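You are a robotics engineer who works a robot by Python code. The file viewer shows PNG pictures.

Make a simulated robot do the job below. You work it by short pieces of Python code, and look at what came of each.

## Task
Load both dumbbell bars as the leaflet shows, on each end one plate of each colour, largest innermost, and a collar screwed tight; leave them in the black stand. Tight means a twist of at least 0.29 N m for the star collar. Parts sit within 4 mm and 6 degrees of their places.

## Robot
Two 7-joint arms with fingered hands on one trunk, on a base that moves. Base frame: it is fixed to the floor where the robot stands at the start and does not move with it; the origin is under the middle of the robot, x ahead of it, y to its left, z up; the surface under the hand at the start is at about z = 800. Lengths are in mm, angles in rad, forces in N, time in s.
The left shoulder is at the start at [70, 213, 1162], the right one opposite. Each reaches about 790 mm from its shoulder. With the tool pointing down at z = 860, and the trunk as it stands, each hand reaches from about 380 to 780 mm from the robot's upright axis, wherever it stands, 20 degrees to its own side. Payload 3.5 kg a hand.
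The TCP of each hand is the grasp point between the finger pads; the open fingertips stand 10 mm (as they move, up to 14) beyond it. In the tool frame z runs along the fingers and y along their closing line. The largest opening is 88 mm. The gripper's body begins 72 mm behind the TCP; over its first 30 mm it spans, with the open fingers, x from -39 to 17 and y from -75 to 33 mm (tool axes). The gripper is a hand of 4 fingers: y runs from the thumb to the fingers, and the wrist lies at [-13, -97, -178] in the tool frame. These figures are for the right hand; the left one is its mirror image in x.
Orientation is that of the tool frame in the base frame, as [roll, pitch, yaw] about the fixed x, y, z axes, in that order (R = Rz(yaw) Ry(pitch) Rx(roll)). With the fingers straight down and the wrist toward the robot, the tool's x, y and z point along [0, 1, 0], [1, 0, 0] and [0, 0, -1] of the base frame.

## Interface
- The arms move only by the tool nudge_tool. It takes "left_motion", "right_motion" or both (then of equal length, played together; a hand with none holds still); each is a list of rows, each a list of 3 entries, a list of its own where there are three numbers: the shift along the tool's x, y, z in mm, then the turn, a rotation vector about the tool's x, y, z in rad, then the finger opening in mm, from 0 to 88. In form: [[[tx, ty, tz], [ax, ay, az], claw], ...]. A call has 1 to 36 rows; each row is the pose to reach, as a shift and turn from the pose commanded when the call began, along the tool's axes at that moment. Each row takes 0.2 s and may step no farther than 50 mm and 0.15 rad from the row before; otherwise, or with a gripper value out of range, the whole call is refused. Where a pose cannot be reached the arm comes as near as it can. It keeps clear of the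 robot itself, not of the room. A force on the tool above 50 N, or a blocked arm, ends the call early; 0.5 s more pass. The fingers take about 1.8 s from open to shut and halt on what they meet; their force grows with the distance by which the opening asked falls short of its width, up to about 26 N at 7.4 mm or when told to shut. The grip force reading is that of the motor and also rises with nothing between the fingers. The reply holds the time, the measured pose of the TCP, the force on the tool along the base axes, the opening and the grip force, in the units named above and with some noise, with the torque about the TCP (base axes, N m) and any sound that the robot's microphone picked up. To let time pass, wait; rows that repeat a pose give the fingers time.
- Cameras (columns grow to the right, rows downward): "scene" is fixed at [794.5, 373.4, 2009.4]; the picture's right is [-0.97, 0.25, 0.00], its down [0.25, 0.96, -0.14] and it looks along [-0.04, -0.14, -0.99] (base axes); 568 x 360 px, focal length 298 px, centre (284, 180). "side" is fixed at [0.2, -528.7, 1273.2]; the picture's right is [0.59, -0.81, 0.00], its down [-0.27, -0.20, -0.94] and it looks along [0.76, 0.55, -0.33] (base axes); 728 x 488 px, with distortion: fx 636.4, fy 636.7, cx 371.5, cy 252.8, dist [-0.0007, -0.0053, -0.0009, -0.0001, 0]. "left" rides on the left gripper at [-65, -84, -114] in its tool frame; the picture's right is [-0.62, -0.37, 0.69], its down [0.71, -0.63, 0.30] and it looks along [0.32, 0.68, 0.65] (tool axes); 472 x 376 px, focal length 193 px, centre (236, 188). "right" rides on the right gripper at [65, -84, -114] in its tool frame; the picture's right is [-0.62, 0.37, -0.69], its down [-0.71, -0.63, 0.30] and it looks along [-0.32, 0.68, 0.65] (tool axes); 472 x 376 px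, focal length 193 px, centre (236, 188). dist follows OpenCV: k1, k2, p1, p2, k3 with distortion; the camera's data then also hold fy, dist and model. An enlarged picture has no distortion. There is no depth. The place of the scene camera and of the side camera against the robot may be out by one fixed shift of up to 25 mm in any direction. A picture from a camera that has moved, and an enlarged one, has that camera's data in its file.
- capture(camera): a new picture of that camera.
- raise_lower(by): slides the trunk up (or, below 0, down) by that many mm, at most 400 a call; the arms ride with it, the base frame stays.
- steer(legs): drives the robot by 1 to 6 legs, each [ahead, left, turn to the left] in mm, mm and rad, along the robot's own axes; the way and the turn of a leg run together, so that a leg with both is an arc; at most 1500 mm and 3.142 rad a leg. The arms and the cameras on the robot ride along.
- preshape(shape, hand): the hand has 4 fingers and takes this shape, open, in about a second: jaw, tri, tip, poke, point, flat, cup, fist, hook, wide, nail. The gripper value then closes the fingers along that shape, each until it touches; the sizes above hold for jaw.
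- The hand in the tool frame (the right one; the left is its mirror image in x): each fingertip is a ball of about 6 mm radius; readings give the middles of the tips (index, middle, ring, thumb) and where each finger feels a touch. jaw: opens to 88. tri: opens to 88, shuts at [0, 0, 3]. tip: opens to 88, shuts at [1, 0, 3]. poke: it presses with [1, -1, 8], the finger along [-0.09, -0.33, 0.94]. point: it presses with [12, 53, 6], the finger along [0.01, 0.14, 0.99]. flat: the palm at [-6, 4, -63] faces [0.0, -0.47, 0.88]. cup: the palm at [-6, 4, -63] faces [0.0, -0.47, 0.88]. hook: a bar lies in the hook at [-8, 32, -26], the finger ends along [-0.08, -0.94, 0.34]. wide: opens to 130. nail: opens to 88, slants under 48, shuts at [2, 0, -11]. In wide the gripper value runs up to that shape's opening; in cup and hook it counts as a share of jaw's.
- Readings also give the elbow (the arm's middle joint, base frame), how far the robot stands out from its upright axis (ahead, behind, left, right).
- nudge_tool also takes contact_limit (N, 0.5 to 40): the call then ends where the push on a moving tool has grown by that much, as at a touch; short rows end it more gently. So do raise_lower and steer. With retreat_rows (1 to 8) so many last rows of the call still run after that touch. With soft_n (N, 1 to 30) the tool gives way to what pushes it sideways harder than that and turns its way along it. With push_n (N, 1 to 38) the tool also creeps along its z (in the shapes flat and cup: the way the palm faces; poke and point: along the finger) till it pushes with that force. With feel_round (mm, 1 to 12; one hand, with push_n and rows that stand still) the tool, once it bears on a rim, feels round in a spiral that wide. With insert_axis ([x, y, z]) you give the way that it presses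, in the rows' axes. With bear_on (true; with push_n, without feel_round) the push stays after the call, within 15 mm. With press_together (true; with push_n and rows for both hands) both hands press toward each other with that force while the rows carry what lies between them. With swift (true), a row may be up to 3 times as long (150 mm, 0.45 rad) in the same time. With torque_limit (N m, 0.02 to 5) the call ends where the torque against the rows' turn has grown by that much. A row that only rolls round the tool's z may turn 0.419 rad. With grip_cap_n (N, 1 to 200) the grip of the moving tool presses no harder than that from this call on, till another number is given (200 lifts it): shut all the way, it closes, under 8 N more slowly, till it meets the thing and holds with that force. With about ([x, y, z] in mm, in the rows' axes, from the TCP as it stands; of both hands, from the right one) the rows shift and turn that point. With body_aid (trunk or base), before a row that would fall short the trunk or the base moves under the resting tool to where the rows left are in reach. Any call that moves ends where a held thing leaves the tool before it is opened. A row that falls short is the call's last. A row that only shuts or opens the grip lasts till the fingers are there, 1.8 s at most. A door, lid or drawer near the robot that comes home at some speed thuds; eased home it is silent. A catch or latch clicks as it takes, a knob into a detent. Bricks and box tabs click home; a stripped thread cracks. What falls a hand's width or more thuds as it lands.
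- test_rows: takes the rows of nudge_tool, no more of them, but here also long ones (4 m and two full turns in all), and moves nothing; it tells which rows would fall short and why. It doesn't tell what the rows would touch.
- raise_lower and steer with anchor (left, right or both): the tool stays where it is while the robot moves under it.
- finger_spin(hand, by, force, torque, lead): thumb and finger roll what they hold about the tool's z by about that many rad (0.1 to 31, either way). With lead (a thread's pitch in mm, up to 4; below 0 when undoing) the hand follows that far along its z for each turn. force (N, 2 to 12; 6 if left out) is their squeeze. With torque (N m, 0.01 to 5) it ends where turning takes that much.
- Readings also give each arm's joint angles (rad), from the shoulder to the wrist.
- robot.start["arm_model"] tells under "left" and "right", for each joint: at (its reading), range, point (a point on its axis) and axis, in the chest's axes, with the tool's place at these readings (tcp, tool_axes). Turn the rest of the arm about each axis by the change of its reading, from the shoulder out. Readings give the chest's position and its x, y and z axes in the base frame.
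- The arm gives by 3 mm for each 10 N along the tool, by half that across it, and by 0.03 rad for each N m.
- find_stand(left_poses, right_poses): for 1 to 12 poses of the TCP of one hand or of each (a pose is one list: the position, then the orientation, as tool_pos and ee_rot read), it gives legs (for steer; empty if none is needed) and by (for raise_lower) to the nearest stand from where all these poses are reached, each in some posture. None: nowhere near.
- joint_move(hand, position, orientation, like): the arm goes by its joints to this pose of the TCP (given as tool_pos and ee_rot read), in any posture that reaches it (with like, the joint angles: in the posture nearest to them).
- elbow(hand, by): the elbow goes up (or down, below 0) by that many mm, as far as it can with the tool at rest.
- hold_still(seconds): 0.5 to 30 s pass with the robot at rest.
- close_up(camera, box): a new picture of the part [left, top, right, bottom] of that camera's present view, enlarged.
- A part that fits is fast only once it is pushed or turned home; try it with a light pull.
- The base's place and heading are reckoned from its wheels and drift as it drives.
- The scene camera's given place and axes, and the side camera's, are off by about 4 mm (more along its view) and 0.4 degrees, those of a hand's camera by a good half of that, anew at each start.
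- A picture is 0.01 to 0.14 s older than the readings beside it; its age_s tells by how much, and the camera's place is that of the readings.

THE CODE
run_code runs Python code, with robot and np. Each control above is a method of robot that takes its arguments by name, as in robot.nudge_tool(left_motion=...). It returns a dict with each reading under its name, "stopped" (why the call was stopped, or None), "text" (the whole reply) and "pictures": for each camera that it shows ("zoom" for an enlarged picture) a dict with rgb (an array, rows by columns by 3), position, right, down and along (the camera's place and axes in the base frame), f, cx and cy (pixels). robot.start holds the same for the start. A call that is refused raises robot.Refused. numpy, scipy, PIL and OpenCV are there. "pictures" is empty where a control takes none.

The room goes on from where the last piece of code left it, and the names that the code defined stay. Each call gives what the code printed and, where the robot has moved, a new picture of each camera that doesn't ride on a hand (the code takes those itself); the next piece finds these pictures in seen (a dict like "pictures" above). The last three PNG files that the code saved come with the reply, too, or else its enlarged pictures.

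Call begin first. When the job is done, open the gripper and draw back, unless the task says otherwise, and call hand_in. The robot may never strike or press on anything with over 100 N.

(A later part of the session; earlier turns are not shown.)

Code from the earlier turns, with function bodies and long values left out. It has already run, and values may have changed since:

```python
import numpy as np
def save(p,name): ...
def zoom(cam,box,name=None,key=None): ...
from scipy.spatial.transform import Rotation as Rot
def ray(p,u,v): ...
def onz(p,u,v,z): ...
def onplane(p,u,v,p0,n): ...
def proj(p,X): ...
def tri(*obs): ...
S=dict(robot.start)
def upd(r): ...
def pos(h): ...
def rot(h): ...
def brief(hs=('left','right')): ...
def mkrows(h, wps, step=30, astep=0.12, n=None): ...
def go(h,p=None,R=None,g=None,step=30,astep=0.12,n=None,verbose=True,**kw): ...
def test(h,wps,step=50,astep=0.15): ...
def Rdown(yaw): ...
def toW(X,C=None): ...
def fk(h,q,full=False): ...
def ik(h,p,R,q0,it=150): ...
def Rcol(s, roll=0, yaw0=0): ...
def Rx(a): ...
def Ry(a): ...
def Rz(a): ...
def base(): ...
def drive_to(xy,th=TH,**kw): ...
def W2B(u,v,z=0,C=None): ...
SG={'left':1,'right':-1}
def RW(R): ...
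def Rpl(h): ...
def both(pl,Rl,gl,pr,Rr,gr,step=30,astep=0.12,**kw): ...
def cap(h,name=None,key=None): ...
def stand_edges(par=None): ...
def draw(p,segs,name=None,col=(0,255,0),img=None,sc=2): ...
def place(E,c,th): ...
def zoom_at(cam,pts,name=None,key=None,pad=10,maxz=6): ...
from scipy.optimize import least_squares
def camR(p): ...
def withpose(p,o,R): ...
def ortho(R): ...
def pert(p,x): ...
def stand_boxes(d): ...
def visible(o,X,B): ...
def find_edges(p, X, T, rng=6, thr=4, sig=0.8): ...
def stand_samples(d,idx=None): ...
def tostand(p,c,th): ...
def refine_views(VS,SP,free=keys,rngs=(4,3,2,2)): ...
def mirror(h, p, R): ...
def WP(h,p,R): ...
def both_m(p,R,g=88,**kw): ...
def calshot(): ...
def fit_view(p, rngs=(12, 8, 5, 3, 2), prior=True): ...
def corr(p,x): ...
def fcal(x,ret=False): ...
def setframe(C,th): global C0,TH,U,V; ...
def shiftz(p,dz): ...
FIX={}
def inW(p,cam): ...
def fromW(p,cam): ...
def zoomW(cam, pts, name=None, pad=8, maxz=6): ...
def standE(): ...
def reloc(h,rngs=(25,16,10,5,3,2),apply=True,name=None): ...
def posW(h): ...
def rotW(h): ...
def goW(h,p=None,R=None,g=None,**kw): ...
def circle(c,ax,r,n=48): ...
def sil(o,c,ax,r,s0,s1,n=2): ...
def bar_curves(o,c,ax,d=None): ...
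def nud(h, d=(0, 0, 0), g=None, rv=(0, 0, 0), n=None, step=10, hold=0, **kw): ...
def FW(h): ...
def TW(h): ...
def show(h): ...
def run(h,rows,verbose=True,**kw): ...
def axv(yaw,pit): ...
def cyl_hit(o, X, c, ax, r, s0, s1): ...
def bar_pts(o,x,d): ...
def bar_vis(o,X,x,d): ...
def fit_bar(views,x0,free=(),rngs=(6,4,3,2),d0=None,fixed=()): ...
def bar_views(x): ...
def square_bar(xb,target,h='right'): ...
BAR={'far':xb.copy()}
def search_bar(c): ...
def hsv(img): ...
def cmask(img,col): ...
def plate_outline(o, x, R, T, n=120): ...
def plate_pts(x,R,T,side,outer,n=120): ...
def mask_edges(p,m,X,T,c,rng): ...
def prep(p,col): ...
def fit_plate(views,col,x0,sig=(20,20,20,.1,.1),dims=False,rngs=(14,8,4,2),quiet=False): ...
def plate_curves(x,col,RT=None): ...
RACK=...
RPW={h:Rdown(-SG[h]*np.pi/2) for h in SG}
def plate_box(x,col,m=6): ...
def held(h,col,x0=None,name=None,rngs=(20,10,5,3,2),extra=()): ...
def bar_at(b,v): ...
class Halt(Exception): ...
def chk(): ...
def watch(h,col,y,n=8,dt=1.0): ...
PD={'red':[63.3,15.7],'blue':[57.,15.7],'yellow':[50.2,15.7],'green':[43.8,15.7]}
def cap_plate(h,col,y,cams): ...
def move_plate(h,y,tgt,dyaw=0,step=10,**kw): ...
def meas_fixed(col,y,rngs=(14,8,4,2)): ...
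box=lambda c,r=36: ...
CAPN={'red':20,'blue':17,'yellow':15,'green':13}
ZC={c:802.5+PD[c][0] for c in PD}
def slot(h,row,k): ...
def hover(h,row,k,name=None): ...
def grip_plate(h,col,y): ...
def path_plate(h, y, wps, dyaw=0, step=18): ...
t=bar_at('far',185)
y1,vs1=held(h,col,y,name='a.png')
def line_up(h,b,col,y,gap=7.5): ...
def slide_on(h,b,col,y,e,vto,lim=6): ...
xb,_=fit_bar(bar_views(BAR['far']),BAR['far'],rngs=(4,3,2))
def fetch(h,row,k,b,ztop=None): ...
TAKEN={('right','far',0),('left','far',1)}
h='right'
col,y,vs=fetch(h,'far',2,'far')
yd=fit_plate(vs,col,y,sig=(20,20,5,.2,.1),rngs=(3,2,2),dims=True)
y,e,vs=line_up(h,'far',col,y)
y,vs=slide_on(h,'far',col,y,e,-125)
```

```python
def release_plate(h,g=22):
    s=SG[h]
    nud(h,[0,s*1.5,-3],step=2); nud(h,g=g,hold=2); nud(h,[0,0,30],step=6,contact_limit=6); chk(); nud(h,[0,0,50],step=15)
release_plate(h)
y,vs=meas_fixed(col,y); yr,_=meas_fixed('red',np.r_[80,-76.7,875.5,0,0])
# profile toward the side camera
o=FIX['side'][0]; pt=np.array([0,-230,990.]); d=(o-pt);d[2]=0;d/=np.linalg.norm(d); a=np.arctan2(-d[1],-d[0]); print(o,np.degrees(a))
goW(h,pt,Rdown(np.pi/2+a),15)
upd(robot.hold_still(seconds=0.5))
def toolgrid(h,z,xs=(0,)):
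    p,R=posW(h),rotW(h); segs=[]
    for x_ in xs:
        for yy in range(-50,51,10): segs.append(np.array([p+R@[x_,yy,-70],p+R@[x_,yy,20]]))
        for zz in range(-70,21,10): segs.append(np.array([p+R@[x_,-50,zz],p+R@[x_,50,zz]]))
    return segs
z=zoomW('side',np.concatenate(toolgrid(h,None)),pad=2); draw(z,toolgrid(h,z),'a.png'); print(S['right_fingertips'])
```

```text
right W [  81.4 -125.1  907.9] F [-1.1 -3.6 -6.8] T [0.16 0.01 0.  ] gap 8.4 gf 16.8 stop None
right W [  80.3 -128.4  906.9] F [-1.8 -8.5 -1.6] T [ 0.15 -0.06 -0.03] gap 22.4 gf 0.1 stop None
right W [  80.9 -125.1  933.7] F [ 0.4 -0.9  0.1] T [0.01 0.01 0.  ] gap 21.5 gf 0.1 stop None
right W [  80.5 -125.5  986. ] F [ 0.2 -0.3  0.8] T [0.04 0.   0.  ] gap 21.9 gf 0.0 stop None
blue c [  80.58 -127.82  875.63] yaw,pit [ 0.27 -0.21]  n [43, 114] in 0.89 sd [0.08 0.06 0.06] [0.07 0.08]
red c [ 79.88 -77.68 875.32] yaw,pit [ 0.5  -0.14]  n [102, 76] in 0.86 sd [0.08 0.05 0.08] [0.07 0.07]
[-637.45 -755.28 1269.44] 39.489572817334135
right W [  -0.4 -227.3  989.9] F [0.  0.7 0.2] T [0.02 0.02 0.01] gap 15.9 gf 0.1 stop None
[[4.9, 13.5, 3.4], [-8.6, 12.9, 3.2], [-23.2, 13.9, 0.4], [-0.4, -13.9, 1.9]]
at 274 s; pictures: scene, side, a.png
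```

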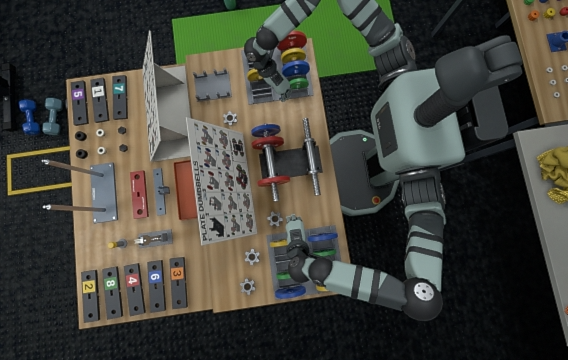

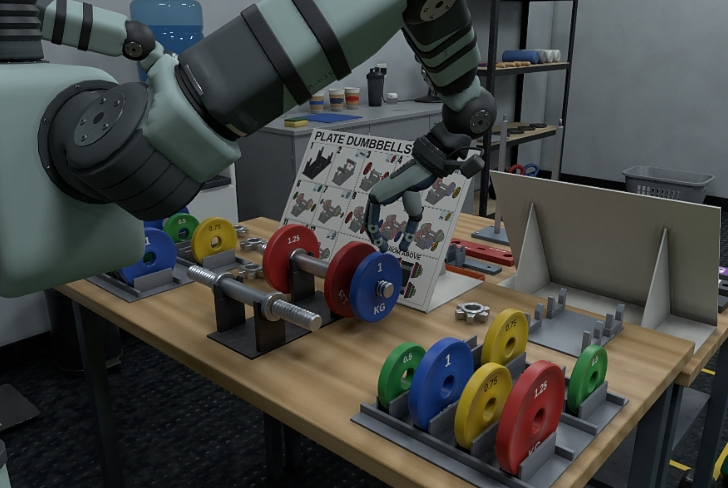

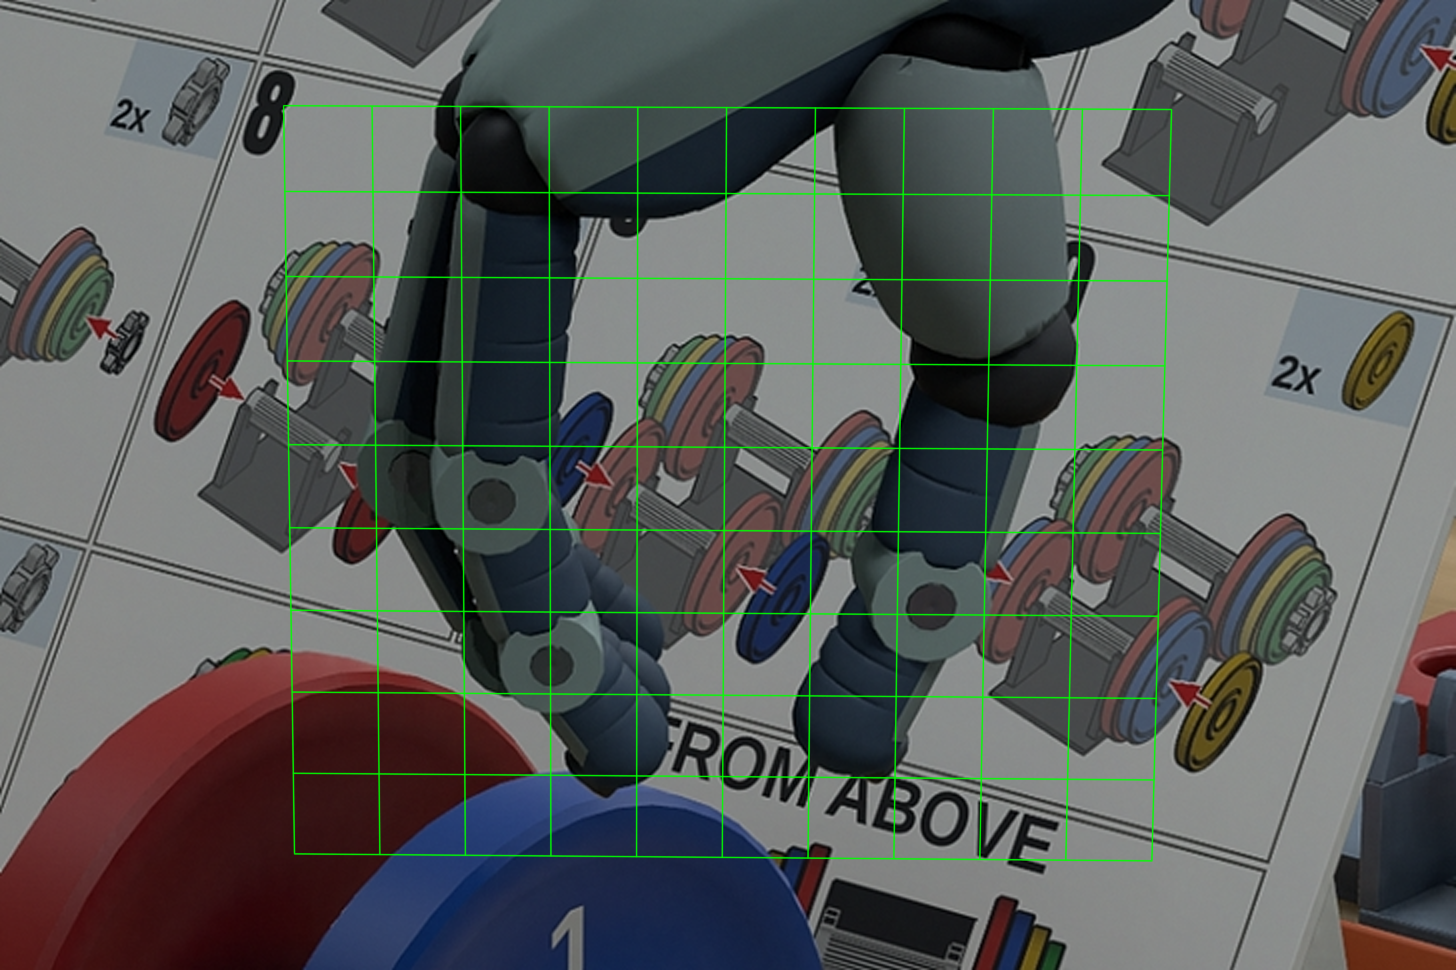

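```python
RRV={h:Rdown(SG[h]*np.pi/2) for h in SG}   # thumb toward the middle
def push_nat(h,b,vface,vhome,lim=9):
    # vface: outer face of the plate now, vhome: where that face belongs
    s=SG[h]; R=RPW[h]@Rx(-0.26); tip=np.array([s*9.,50,3]); 
    def tcp(vf,dz=22.5): return bar_at(b,vf)+[0,s*6.5,dz]-R@tip
    goW(h,tcp(vface+s*10,95),R,88,step=30); chk()
    nud(h,hold=3)
    goW(h,tcp(vface+s*10),R,88,step=10,contact_limit=5); chk()
    goW(h,tcp(vhome-s*3.5),R,88,step=3,contact_limit=lim)
    print('  tip face v',(posW(h)+rotW(h)@np.array(S[h+'_fingertips'][1]))[1]-s*6.5,'home',vhome,S.get(h+'_touch'))
    z=zoomW('side',plate_box(np.r_[bar_at(b,vhome),0,0],'red',30),'a.png')
    nud(h,[0,s*12,0],step=6); nud(h,[0,0,85],step=20)
push_nat('right','far',y[1]-7.9,yr[1]-7.9-15.8)
y[1]=-93; y,vs=meas_fixed(col,y); yr,_=meas_fixed('red',yr)
draw(vs[0],plate_curves(y,col),'b.png',sc=1)
q0r=np.array(S['right_joint angles'])
for bu in(-420,-480):
  ch=np.array([bu,0,1160])
  for nm,p in [('rack far3',[72,-490,880]),('rack far3 hi',[72,-490,990]),('rack far1',[72,-367,880]),('far end',[78,-130,906]),('far end hi',[78,-140,990]),('near end',[-82,-130,906]),('near end hi',[-82,-140,990]),('rack near0',[-78,-308,880]),('rack near0 hi',[-78,-308,990])]:
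    q,e,ea,m,pts=ik('right',np.array(p)-ch,RRV['right'],np.array([2,.5,.8,1.7,.8,.5,1.]),it=250)
    print(bu,'%-12s'%nm,q,'err %.1f %.3f margin %.2f'%(e,ea,m),'elbow',pts[3]+ch)
```

```text
right W [  72.3 -202.5  961. ] F [ 0.4 -0.3  0.8] T [ 0.   -0.03 -0.01] gap 87.6 gf 0.0 stop None
right W [  72.1 -202.7  961. ] F [-0.5  0.1  0.3] T [ 0.02 -0.01 -0.03] gap 87.6 gf 0.0 stop None
right W [  73.3 -201.8  885.3] F [ 0.1 -0.1 -0.6] T [0.01 0.01 0.05] gap 88.1 gf 0.1 stop None
right W [  72.  -179.7  889.3] F [ 0.6 -4.4 -0.8] T [ 0.01  0.02 -0.05] gap 86.1 gf 0.0 stop stopped in row 11 (right hand): the force on the tool changed by as much as was asked; the commanded pose now lies on the row's line, as far along as the tool got
  | ["stopped in row 11 (right hand): the force on the tool changed by as much as was asked; the commanded pose now lies on the row's line, as far along as the tool got"]
  tip face v -124.3968812431765 home -101.38116926726046 [None, [-9.2, 60.0, -7.2], None, None]
right W [  71.6 -190.1  889.5] F [ 0.7 -0.3 -0.5] T [-0.02 -0.02 -0.02] gap 85.3 gf 0.1 stop None
right W [  71.2 -191.4  973.1] F [-0.6 -0.3  0.1] T [-0.02  0.03  0.02] gap 85.1 gf 0.1 stop None
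blue c [ 97.67 -90.47 865.84] yaw,pit [7.87 9.41]  n [11, 41] in 0.67 sd [0.27 0.2  0.12] [0.29 0.21]
red c [ 80.   -77.67 875.56] yaw,pit [0.41 0.01]  n [101, 74] in 0.86 sd [0.08 0.05 0.08] [0.07 0.07]
-420 rack far3    [ 2.1   0.31 -0.11  1.5   0.7  -0.26  0.95] err 0.0 0.000 margin 0.71 elbow [ -96.78 -306.67 1276.64]
-420 rack far3 hi [ 2.36  0.22 -0.21  1.56  0.7  -0.44  0.85] err 0.0 0.000 margin 0.60 elbow [-132.38 -285.26 1344.72]
-420 rack far1    [ 2.12  0.14  0.14  1.65  0.88 -0.29  1.17] err 0.0 0.000 margin 0.54 elbow [ -88.5  -250.93 1288.51]
-420 far end      [ 2.07 -0.33  0.48  1.38  1.17 -0.68  1.34] err 0.0 0.000 margin 0.07 elbow [-100.09 -106.1  1270.63]
-420 far end hi   [ 2.3  -0.32  0.46  1.45  1.17 -0.83  1.23] err 0.0 0.000 margin 0.08 elbow [-131.06 -108.31 1325.65]
-420 near end     [ 2.24 -0.19  0.84  2.13  1.15 -0.51  1.95] err 0.0 0.000 margin 0.21 elbow [-116.93 -137.32 1322.02]
-420 near end hi  [ 2.51 -0.1   0.91  2.19  1.17 -0.71  1.81] err 0.0 0.000 margin 0.30 elbow [-168.42 -163.45 1386.43]
-420 rack near0   [ 2.26  0.13  0.33  2.33  0.98 -0.06  1.69] err 0.0 0.000 margin 0.19 elbow [-108.84 -244.09 1325.35]
-420 rack near0 hi [ 2.66  0.21  0.41  2.41  1.07 -0.35  1.49] err 0.0 0.000 margin 0.11 elbow [-195.17 -265.46 1405.67]
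-480 rack far3    [ 1.93  0.25 -0.09  1.13  0.71 -0.47  0.87] err 0.0 0.000 margin 0.66 elbow [-136.24 -290.85 1232.95]
-480 rack far3 hi [ 2.17  0.2  -0.18  1.2   0.74 -0.62  0.76] err 0.0 0.000 margin 0.60 elbow [-159.59 -277.49 1300.  ]
-480 rack far1    [ 1.98  0.07  0.1   1.3   0.89 -0.46  1.04] err 0.0 0.000 margin 0.47 elbow [-131.69 -232.14 1251.44]
-480 far end      [ 1.89 -0.38  0.2   0.94  1.17 -0.89  1.1 ] err 25.7 0.065 margin 0.02 elbow [-146.29  -98.82 1218.49]
-480 far end hi   [ 2.1  -0.38  0.17  1.03  1.16 -1.02  1.02] err 23.3 0.068 margin 0.02 elbow [-164.6   -99.67 1274.33]
-480 near end     [ 2.21 -0.22  0.72  1.89  1.16 -0.54  1.71] err 0.0 0.000 margin 0.18 elbow [-172.49 -131.55 1312.36]
-480 near end hi  [ 2.47 -0.17  0.74  1.95  1.17 -0.71  1.58] err 0.0 0.000 margin 0.23 elbow [-218.17 -145.7  1372.76]
-480 rack near0   [ 2.22  0.11  0.31  2.08  0.97 -0.16  1.51] err 0.0 0.000 margin 0.43 elbow [-162.94 -239.11 1317.14]
-480 rack near0 hi [ 2.57  0.14  0.34  2.15  1.04 -0.4   1.33] err 0.0 0.000 margin 0.37 elbow [-231.59 -244.83 1392.47]
at 285 s; pictures: scene, side, a.png, b.png
```

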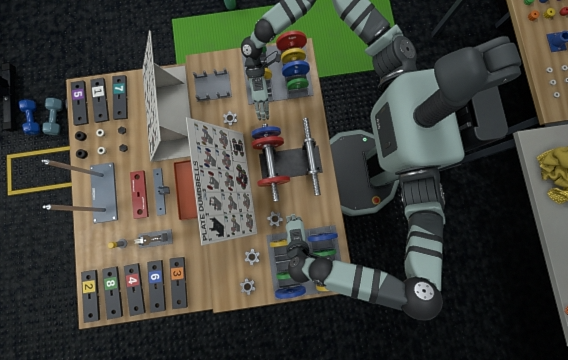

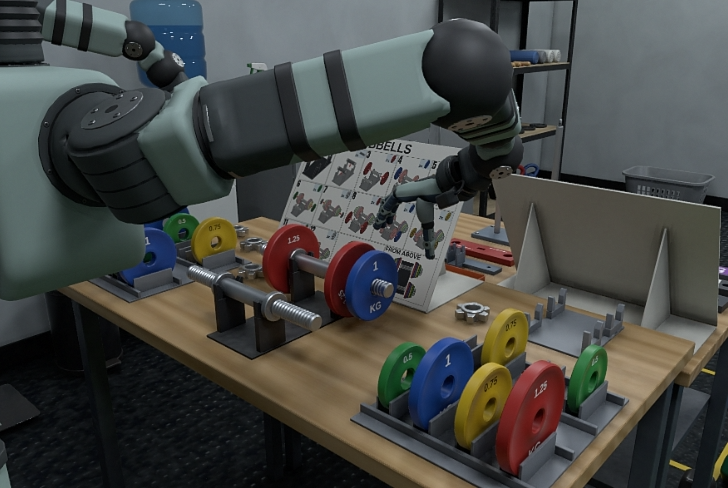

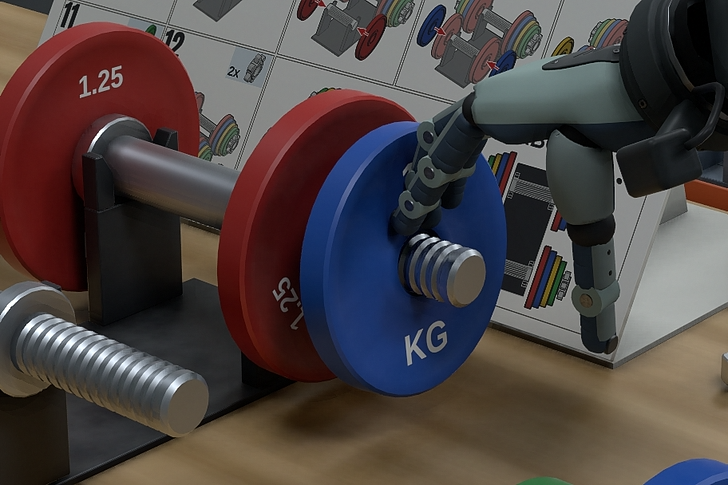

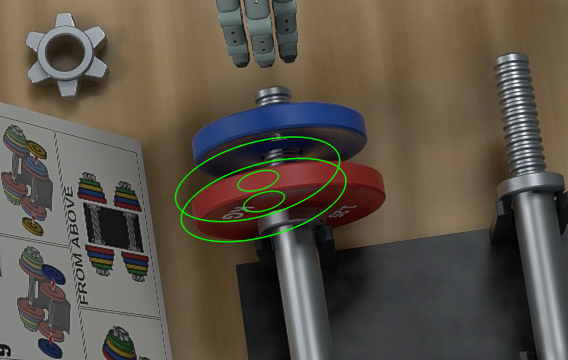

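```python
y,vs=meas_fixed('blue',np.r_[80.5,-118,875.6,0,0])
def Rpush(h,t=0.62,g=38):
    s=SG[h]; R=Rx(-s*t)@Rdown(0); 
    ti=np.array([-s*5.,g/2+6,3.2]);tt=np.array([s*0.5,-g/2-6,2.]); d=R@(ti-tt)
    R=Rz(-np.arctan2(d[1],d[0]))@R
    return R,(ti+tt)/2
def push_home(h,b,vface,vhome,lim=14,t=0.62,name='a.png',over=5):
    s=SG[h]; R,mid=Rpush(h,t)
    def tcp(vf,dz=7): return bar_at(b,vf)+[0,s*6.5,dz]-R@mid
    goW(h,tcp(vface+s*12,95),R,38,step=30); chk()
    goW(h,tcp(vface+s*12),R,38,step=10,contact_limit=5); chk()
    goW(h,tcp(vhome-s*over),R,38,step=3,contact_limit=lim)
    print('  tip face v',[(posW(h)+rotW(h)@np.array(S[h+'_fingertips'][i]))[1]-s*6.5 for i in(0,3)],'home',vhome,S.get(h+'_touch'))
    if name: zoomW('side',plate_box(np.r_[bar_at(b,vhome),0,0],'red',30),name)
    nud(h,[0,s*10,0],step=5); nud(h,[0,0,90],step=20)
R,mid=Rpush('right'); print(R)
test('right',[(W2B(80,-140,975),RW(R),38),(W2B(80,-140,885),RW(R),38),(W2B(80,-105,885),RW(R),38)])
push_home('right','far',y[1]-7.9,yr[1]-7.9-15.8)
y[1]=-93; y,vs=meas_fixed(col,y); yr,_=meas_fixed('red',yr)
draw(vs[0],plate_curves(y,col),'b.png',sc=1);
```

```text
blue c [  80.51 -118.87  875.69] yaw,pit [-0.05 -0.25]  n [58, 108] in 0.89 sd [0.08 0.06 0.06] [0.06 0.07]
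[[ 0.08  0.99  0.06]
 [ 0.81 -0.1   0.58]
 [ 0.58  0.   -0.81]]
every row is in reach
right fingertips at the last pose, as now bent (base frame): [[839.0, 58.0, 888.0], [837.0, 47.0, 879.0], [833.0, 35.0, 873.0], [740.0, 75.0, 886.0]]
right W [  80.9 -147.3  973.5] F [0.  0.8 0. ] T [ 0.03  0.01 -0.01] gap 38.4 gf 0.1 stop None
right W [  80.6 -149.6  882.7] F [-0.5  0.6  0.5] T [-0.    0.04  0.  ] gap 38.4 gf 0.0 stop None
right W [  78.9 -111.3  884.4] F [ 0.4 -7.3  0.2] T [-0.04 -0.02  0.06] gap 38.4 gf 0.0 stop None
  tip face v [np.float64(-101.5180772233061), np.float64(-102.30171517332276)] home -101.37055182235032 [[7.9, 27.0, 9.5], None, None, [0.7, -27.9, 9.9]]
right W [  78.9 -116.   884.6] F [ 0.6 -2.3  0. ] T [-0.04 -0.    0.01] gap 38.4 gf 0.2 stop None
right W [  79.  -115.6  974.3] F [ 0.2  0.  -0.1] T [-0.01 -0.01 -0.01] gap 38.4 gf 0.1 stop None
blue c [ 80.72 -92.96 875.79] yaw,pit [ 0.93 -0.55]  n [58, 102] in 0.84 sd [0.1  0.07 0.05] [0.09 0.08]
red c [ 79.88 -76.99 875.42] yaw,pit [ 0.49 -0.07]  n [99, 72] in 0.88 sd [0.08 0.05 0.08] [0.07 0.06]
at 298 s; pictures: scene, side, a.png, b.png
```

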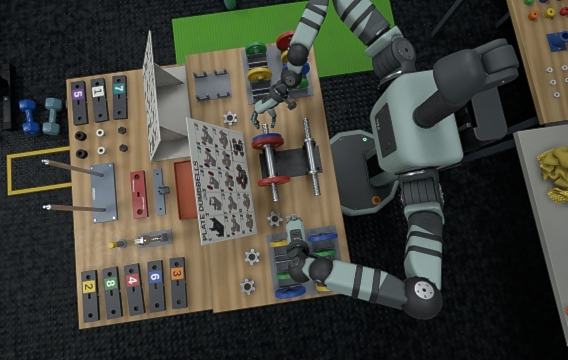

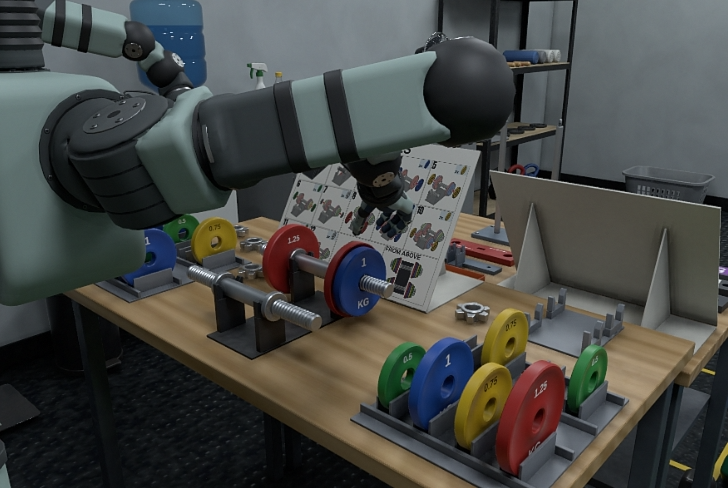

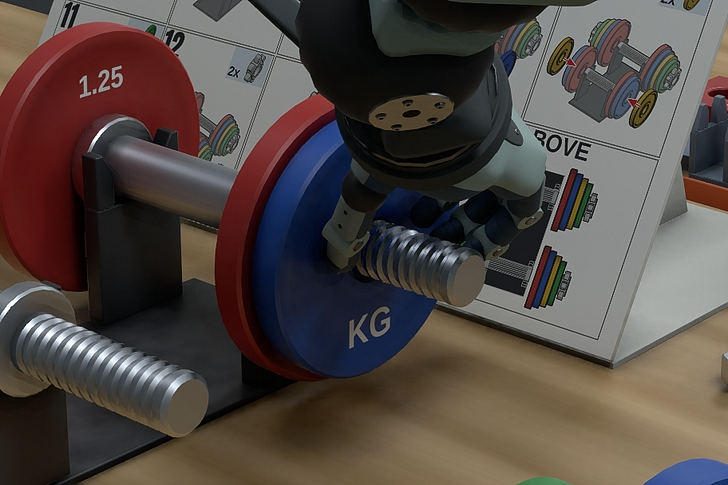

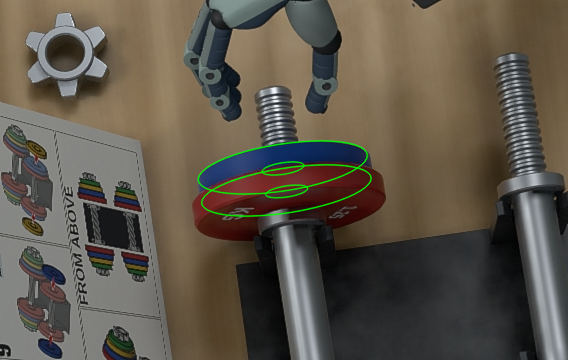

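```python
for c in PD: PD[c][1]=15.9
def Rg(h,rev): return RRV[h] if rev else RPW[h]
def turn_to(h,p,R,g,via=None,step=30):
    # turn through the wrist-toward-robot pose where the turn is large
    wps=[]
    if np.linalg.norm(Rot.from_matrix(rotW(h).T@R).as_rotvec())>2.2:
        pm=(posW(h)+np.array(p))/2; pm[2]=max(pm[2],p[2],posW(h)[2]); goW(h,pm,Rdown(0),g,step=step,astep=0.14); chk()
    goW(h,p,R,g,step=step,astep=0.14); chk()
def hover(h,row,k,rev=False,name=None):
    col=RACK[h][(row,k)]; x=slot(h,row,k)
    if posW(h)[2]<965: nud(h,[0,0,975-posW(h)[2]],step=25); chk()
    turn_to(h,[x[0]+(3 if rev else -3),x[1],975],Rg(h,rev),38)
    z=zoomW(h,plate_box(x,col)); y=fit_plate([z],col,x,sig=(6,6,0.5,.02,.02),rngs=(20,10,5,3,2))
    if name: draw(z,plate_curves(y,col),name,sc=1)
    if np.abs(y[:3]-x[:3]).max()>7: raise Halt('plate not where expected')
    return col,y
ZC={c:803.3+PD[c][0] for c in PD}; GH={'red':34.,'blue':29.5,'yellow':29.5,'green':29.}
def grip_plate(h,col,y,rev=False):
    s=SG[h]; ty=Rg(h,rev)[:,1]
    p=np.array([y[0]+(2.5 if rev else -2.5),y[1],ZC[col]+GH[col]])+ty*1.5; R=Rz(-s*0.025)@Rg(h,rev)
    goW(h,p+[0,0,PD[col][0]-GH[col]+22],R,32,step=20); chk()
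    goW(h,p,R,32,step=8,contact_limit=5); chk()
    nud(h,g=0,hold=2,grip_cap_n=CAPN[col]); chk(); print('  tips',S[h+'_fingertips'])
def fetch(h,row,k,b,rev=False):
    col,y=hover(h,row,k,rev); grip_plate(h,col,y,rev); s=SG[h]; R=PD[col][0]
    tops=[ZC[c]+PD[c][0]+2 for (r_,k_),c in RACK[h].items() if k_<k and r_==row and (h,r_,k_) not in TAKEN]+[838]
    zc=max(tops)+R+16
    nud(h,[0,0,12],step=4,hold=1); chk(); y[2]=ZC[col]+10
    y,vs=held(h,col,y); print('  in hand',y[:3]-posW(h))
    if S[h+'_mean force'][2]>-3: raise Halt('no weight')
    t=bar_at(b,s*185); zl=max(t[2]+3,832+R) if (h=='left' and b=='far') else t[2]+3
    y=path_plate(h,y,[[y[0],y[1],zc],[t[0],s*235,zc],[t[0],s*185,zl]]); chk(); TAKEN.add((h,row,k))
    y1,vs1=held(h,col,y); print('  in hand',y1[:3]-posW(h))
    y,vs=meas_fixed(col,y1)
    if np.linalg.norm(y[:3]-y1[:3])>6: raise Halt('cameras disagree')
    return col,y,vs
turn_to('right',[40,-260,1040],RRV['right'],38)
test('right',[(W2B(83,-185,990),RW(RRV['right']),38),(W2B(83,-185,906),RW(RRV['right']),38),(W2B(83,-125,906),RW(RRV['right']),38),(W2B(83,-125,990),RW(RRV['right']),38)])
turn_to('left',[40,300,1020],RRV['left'],38)
test('left',[(W2B(78,486,880),RW(RRV['left']),38),(W2B(78,486,1010),RW(RRV['left']),38),(W2B(83,235,1010),RW(RRV['left']),38),(W2B(83,185,906),RW(RRV['left']),38),(W2B(83,115,906),RW(RRV['left']),38),(W2B(83,115,990),RW(RRV['left']),38)])
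print(S['left_joint angles'],S['right_joint angles'])
```

```text
right W [  41.2 -259.1 1041.1] F [ 0.1 -0.8 -0.2] T [0.02 0.01 0.01] gap 38.4 gf 0.1 stop None
every row is in reach
right fingertips at the last pose, as now bent (base frame): [[792.0, 15.0, 987.0], [777.0, 17.0, 987.0], [764.0, 18.0, 990.0], [794.0, 66.0, 987.0]]
left W [  29.4  281.  1018.6] F [-0.3 -0.4  0.7] T [0.03 0.01 0.  ] gap 35.4 gf 0.1 stop None
left W [  40.8  300.8 1020.6] F [ 0.   0.6 -0.9] T [ 0.03 -0.01 -0.01] gap 35.4 gf 0.0 stop None
every row is in reach
left fingertips at the last pose, as now bent (base frame): [[823.0, 303.0, 987.0], [809.0, 305.0, 987.0], [795.0, 307.0, 990.0], [811.0, 255.0, 987.0]]
[2.534, 0.127, 0.4, 1.888, 1.185, -0.518, 1.127] [2.543, 0.098, 0.504, 1.847, 1.285, -0.588, 1.103]
at 307 s; pictures: scene, side
```

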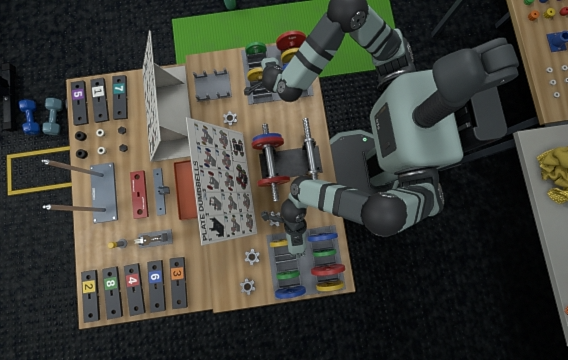

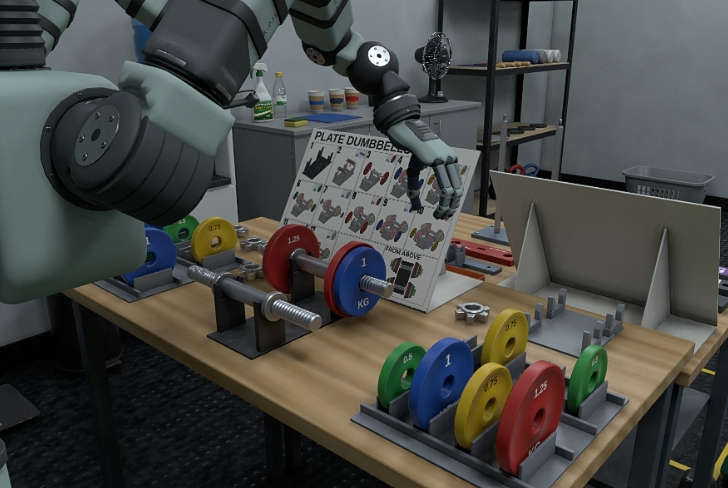

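```python
def fit_plate2(views,col,x0,sig,rngs):
    global PD
    y=np.r_[x0,PD[col]].astype(float); y0=y.copy(); sg=np.r_[sig,0.15,0.2]
    for rng in rngs:
        obs=[]
        for p in views:
            X,T,(side,outer,rad)=plate_outline(np.array(p['position']),y[:5],y[5],y[6]); i,q,n=mask_edges(p,prep(p,col),X,T,y[:3],rng); obs.append((i,q,n,side,outer))
        f=lambda y:np.concatenate([((proj(p,plate_pts(y[:5],y[5],y[6],o[3],o[4])[o[0]])-o[1])*o[2]).sum(1)/2 for p,o in zip(views,obs)]+[(y-y0)/sg])
        def loss(z):
            fs=max(.6,rng/4)**2/4; r=np.empty((3,len(z))); t=1+z/fs; r[0]=fs*np.log(t);r[1]=1/t;r[2]=-1/t**2/fs
            r[0,-7:]=z[-7:];r[1,-7:]=1;r[2,-7:]=0; return r
        r=least_squares(f,y,loss=loss,x_scale=[1,1,1,.01,.01,1,1],max_nfev=40); y=r.x
    print(col,'c',y[:3],'yaw,pit',np.degrees(y[3:5]),'RT',y[5:],'n',[len(o[0]) for o in obs],'in %.2f'%np.mean(np.abs(r.fun[:-7])<.5))
    return y[:5]
def meas_all(h,col,y):
    vs=[zoomW(c,plate_box(y,col,16)) for c in('scene','side')]; z=zoomW(h,plate_box(y,col,10))
    y1=fit_plate([z],col,y,sig=(8,8,8,.1,.1),rngs=(20,10,5,3,2))
    y2=fit_plate2(vs,col,y1,(1.5,1.5,1.5,.03,.03),(8,5,3,2))
    if np.linalg.norm(y2[:3]-y1[:3])>5: raise Halt('cameras disagree')
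    return y2,vs+[z]
def line_up(h,b,col,y,gap=7.5):
    s=SG[h]; vend=BAR[b][1]+s*152.6; v0=vend+s*(PD[col][1]/2+gap)
    y=move_plate(h,y,bar_at(b,v0)+[0,0,0.3],dyaw=float(np.clip(BAR[b][3]-y[3],-.1,.1))*0.8,step=8); chk()
    for it in range(4):
        y,vs=meas_all(h,col,y); e=bar_at(b,y[1])-y[:3]; print('  err',e)
        if max(abs(e[0]),abs(e[2]))<2.0: break
        if max(abs(e[0]),abs(e[2]))>10: raise Halt('far off')
        y=move_plate(h,y,bar_at(b,v0)+[0,0,0.2],step=4); chk()
    return y,e,vs
def slide_on(h,b,col,y,e,vto,lim=6):
    s=SG[h]; R=rotW(h); d=bar_at(b,vto)-y[:3]+[0,0,0.0]; first=np.array([e[0],-s*1.0,e[2]+0.1])
    n=int(np.ceil(abs(d[1])/4.5)); rows=[[(R.T@first).tolist(),[0,0,0],0.]]+[[(R.T@(first+(d-first)*i/n)).tolist(),[0,0,0],0.] for i in range(1,n+1)]
    p0=posW(h); r=run(h,rows,contact_limit=lim); y=y.copy(); y[:3]+=posW(h)-p0
    return meas_all(h,col,y)
def home(b,h,j): return BAR[b][1]+SG[h]*(67.8+16*j)   # outer face after j plates
h='left'; col,y,vs=fetch(h,'far',3,'far',rev=True)
y,e,vs=line_up(h,'far',col,y)
draw(vs[2],plate_curves(y,col)+bar_curves(vs[2]['position'],BAR['far'][:3],axv(*BAR['far'][3:])),'a.png')
y,vs=slide_on(h,'far',col,y,e,home('far',h,1)+38)
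draw(vs[0],plate_curves(y,col),'b.png',sc=1);draw(vs[1],plate_curves(y,col),'c.png',sc=1);
```

```text
left W [ 77.7 485.6 977.1] F [-0.2  0.5  0. ] T [0.02 0.03 0.01] gap 35.4 gf 0.0 stop None
blue c [ 73.88 489.68 861.32] yaw,pit [ 0.16 -0.04]  n [75] in 0.88 sd [0.08 0.08 0.23] [0.06 0.08]
left W [ 78.8 489.8 939.4] F [ 0.1  0.2 -0.7] T [-0.01  0.01  0.01] gap 32.9 gf 0.0 stop None
left W [ 75.8 492.4 887.9] F [0.9 0.2 0.6] T [0.02 0.01 0.01] gap 32.9 gf 0.0 stop None
left W [ 75.9 492.5 888.2] F [-0.3  0.9  0.6] T [ 0.03 -0.07 -0.06] gap 10.9 gf 16.7 stop None
  tips [[-4.2, 9.4, 2.7], [9.9, 9.2, 2.6], [23.1, 8.4, -0.4], [-0.6, -13.1, 3.0]]
left W [ 75.  491.3 900.6] F [  0.7  -0.  -10.6] T [ 0.03  0.02 -0.02] gap 9.5 gf 17.2 stop None
blue c [ 74.7  489.44 873.56] yaw,pit [2.16 0.48]  n [79] in 0.90 sd [0.06 0.07 0.12] [0.07 0.09]
  in hand [ -0.31  -1.83 -27.04]
Traceback (most recent call last):
  File "code59", line 37, in <module>
    h='left'; col,y,vs=fetch(h,'far',3,'far',rev=True)
                       ~~~~~^^^^^^^^^^^^^^^^^^^^^^^^^^
  File "code58", line 31, in fetch
    if S[h+'_mean force'][2]>-3: raise Halt('no weight')
                                 ^^^^^^^^^^^^^^^^^^^^^^^
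Halt: no weight
at 317 s; pictures: scene, side, 581_zoom.png, 587_zoom.png
```

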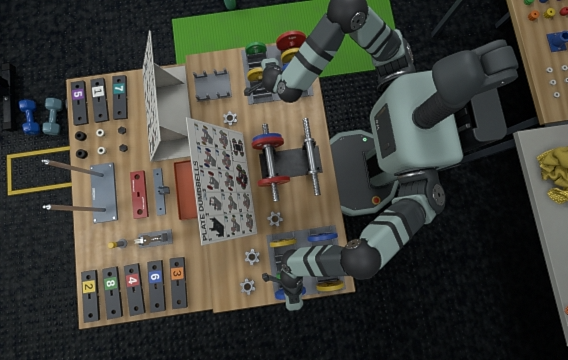

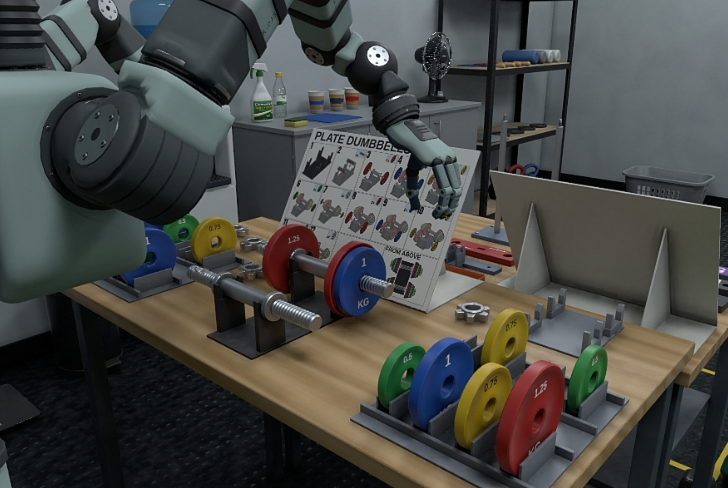

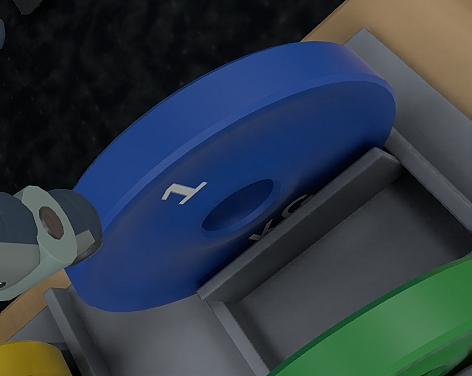

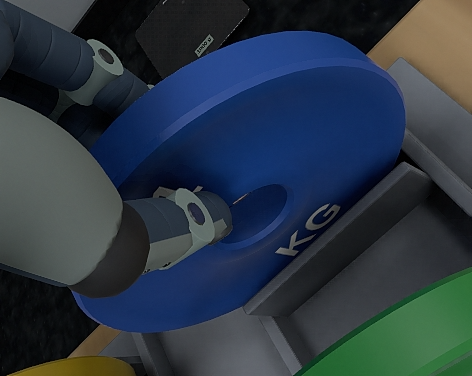

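```python
def carry(h,row,k,b,col,y):
    s=SG[h]; R=PD[col][0]
    tops=[ZC[c]+PD[c][0]+2 for (r_,k_),c in RACK[h].items() if k_<k and r_==row and (h,r_,k_) not in TAKEN]+[838]
    zc=max(tops)+R+16
    t=bar_at(b,s*185); zl=max(t[2]+3,832+R) if (h=='left' and b=='far') else t[2]+3
    y=path_plate(h,y,[[y[0],y[1],zc],[t[0],s*235,zc],[t[0],s*185,zl]]); chk(); TAKEN.add((h,row,k))
    y,vs=meas_all(h,col,y); print('  in hand',y[:3]-posW(h))
    return y,vs
def fetch(h,row,k,b,rev=False):
    col,y=hover(h,row,k,rev); grip_plate(h,col,y,rev)
    nud(h,[0,0,12],step=4,hold=2); chk(); y[2]=ZC[col]+10
    y,vs=held(h,col,y); print('  in hand',y[:3]-posW(h))
    if S[h+'_mean force'][2]>-3: raise Halt('no weight')
    y,vs=carry(h,row,k,b,col,y)
    return col,y,vs
h='left';col='blue'; y,vs=carry(h,'far',3,'far',col,np.r_[74.7,489.44,873.56,0.037,0.008])
y,e,vs=line_up(h,'far',col,y)
draw(vs[2],plate_curves(y,col)+bar_curves(vs[2]['position'],BAR['far'][:3],axv(*BAR['far'][3:])),'a.png')
y,vs=slide_on(h,'far',col,y,e,home('far',h,1)+38)
draw(vs[0],plate_curves(y,col),'b.png',sc=1);draw(vs[1],plate_curves(y,col),'c.png',sc=1);
```

```text
left W [ 76.8 187.5 915.9] F [  0.5  -0.5 -10.1] T [ 0.01 -0.01 -0.02] gap 9.4 gf 17.0 stop None
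blue c [ 76.07 183.58 887.2 ] yaw,pit [3.58 0.45]  n [105] in 0.94 sd [0.06 0.07 0.12] [0.07 0.07]
blue c [ 75.51 184.99 887.24] yaw,pit [3.46 0.54] RT [57.26 15.9 ] n [59, 73] in 0.86
  in hand [ -1.3   -2.55 -28.66]
left W [ 80.5 167.5 904.1] F [-0.2  0.1 -9.5] T [0.02 0.   0.  ] gap 9.6 gf 16.7 stop None
blue c [ 79.5  165.42 875.75] yaw,pit [0.46 0.69]  n [80] in 0.91 sd [0.07 0.09 0.15] [0.1  0.09]
blue c [ 78.62 165.5  876.38] yaw,pit [ 0.45 -0.66] RT [57.21 15.85] n [71, 51] in 0.66
  err [-0.55  0.   -0.21]
left W [ 79.9 124.8 905.4] F [ 0.2  1.3 -5.9] T [ 0.05  0.03 -0.03] gap 9.9 gf 16.8 stop None
blue c [ 77.26 123.37 876.12] yaw,pit [0.31 1.22]  n [49] in 0.78 sd [0.09 0.18 0.19] [0.16 0.26]
blue c [ 78.34 122.98 876.14] yaw,pit [0.09 0.04] RT [57.22 15.88] n [51, 35] in 0.93
at 327 s; pictures: scene, side, a.png, b.png, c.png
```

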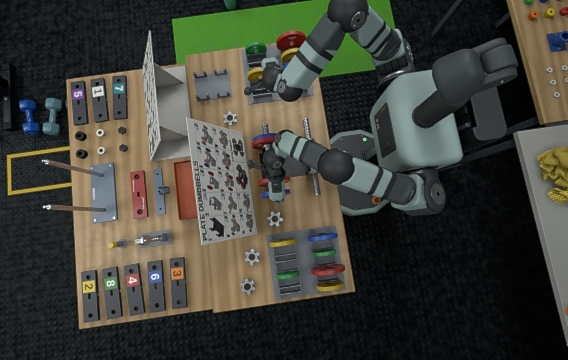

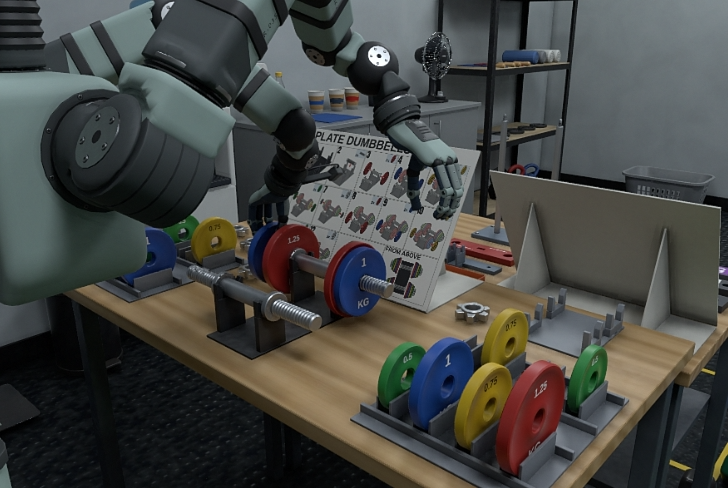

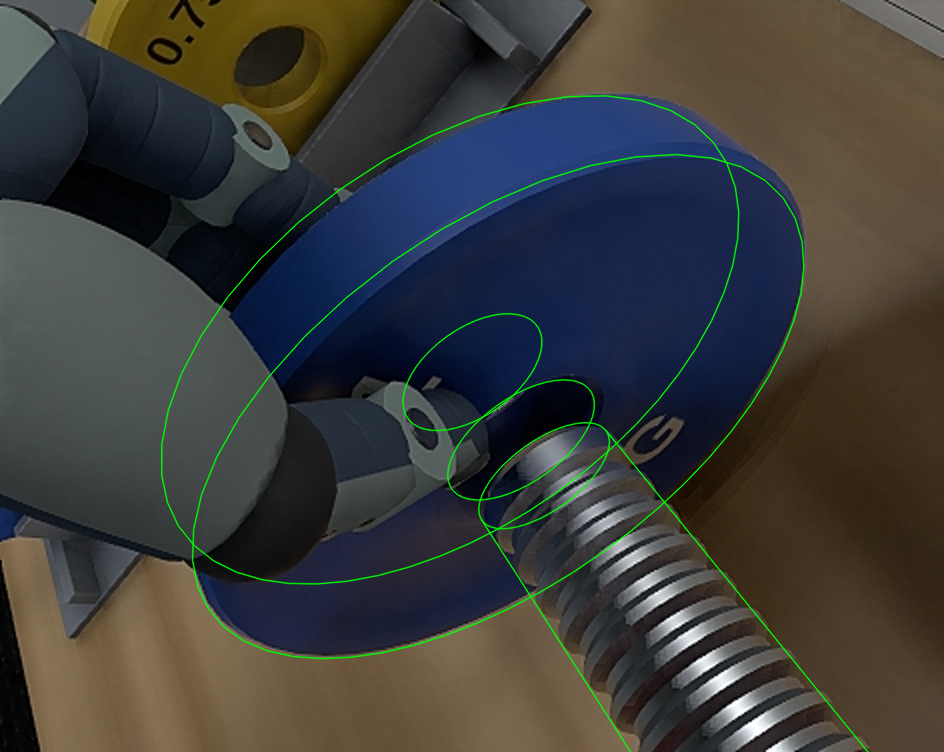

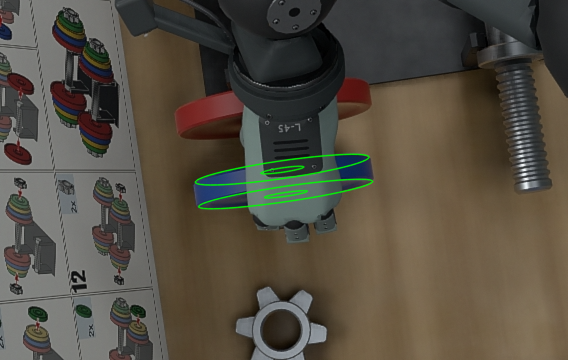

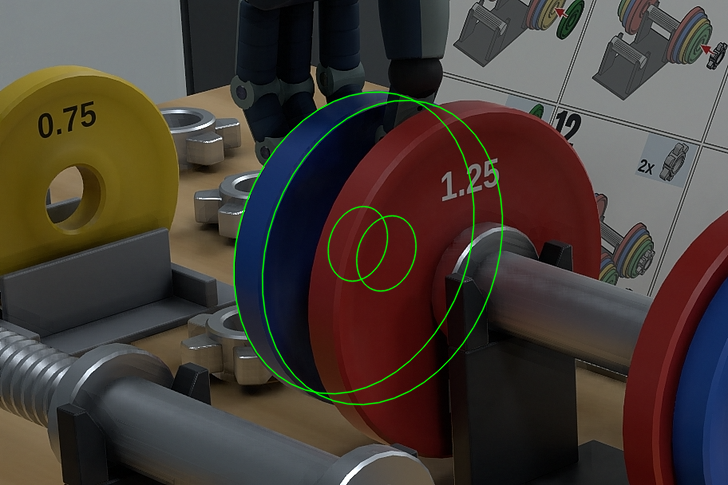

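```python
def release_plate(h,col,g=21):
    s=SG[h]; w={'red':12.3,'blue':9.8,'yellow':7.4,'green':4.9}[col]
    nud(h,[0,0,-min(2.5,max(0,-FW(h)[2])*0.2)],n=1); nud(h,g=g,hold=2); nud(h,[0,0,36],step=6,contact_limit=6); chk(); nud(h,[0,0,45],step=15)
release_plate(h,col)
def meas_on(h,col,y,rngs=(12,8,4,2)):
    vs=[zoomW(c,plate_box(y,col,16)) for c in('scene','side')]
    return fit_plate2(vs,col,y,(1,6,1,.04,.04),rngs),vs
y,vs=meas_on(h,col,y)
push_home('left','far',y[1]+8,home('far',h,2))
y[1]=home('far',h,2)-8; y,vs=meas_on(h,col,y)
draw(vs[0],plate_curves(y,col),'b.png',sc=1);
```

```text
left W [ 79.8 124.3 905.1] F [-1.5  0.  -2. ] T [-0.01  0.02 -0.05] gap 10.0 gf 17.0 stop None
left W [ 79.9 124.8 903.4] F [-0.3 -0.  -0.2] T [0.01 0.   0.04] gap 21.8 gf 0.1 stop None
left W [ 79.1 123.6 939.4] F [ 0.6 -0.7  0.6] T [ 0.01 -0.02 -0.01] gap 21.9 gf 0.0 stop None
left W [ 81.4 124.3 983.7] F [ 0.  -0.3  0.6] T [ 0.02  0.01 -0.03] gap 21.9 gf 0.1 stop None
blue c [ 78.03 121.17 875.89] yaw,pit [ 0.19 -1.58] RT [57.22 15.85] n [65, 39] in 0.71
left W [ 76.5 150.  971.8] F [-1.  -0.   0.7] T [-0.02 -0.   -0.01] gap 37.7 gf 0.1 stop None
left W [ 78.3 150.6 884.2] F [ 0.  -1.2  0. ] T [ 0.02  0.06 -0.01] gap 37.7 gf 0.0 stop None
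left W [ 78.8 108.3 883.6] F [0.5 5.8 1.3] T [ 0.01  0.   -0.04] gap 39.6 gf 0.0 stop None
  tip face v [np.float64(98.9762947063941), np.float64(98.01000248951301)] home 98.76431708651779 [[-7.5, 27.1, 8.4], None, None, [-2.0, -29.5, 10.0]]
left W [ 78.4 113.7 884.6] F [-0.2 -0.4  1. ] T [ 0.05  0.01 -0.02] gap 38.8 gf 0.1 stop None
left W [ 77.8 115.4 971.8] F [0.4 0.4 0.2] T [-0.    0.01 -0.05] gap 38.5 gf 0.0 stop None
blue c [ 77.47  87.76 875.49] yaw,pit [ 1.26 -5.07] RT [57.23 15.86] n [85, 33] in 0.64
at 347 s; pictures: scene, side, a.png, b.png
```

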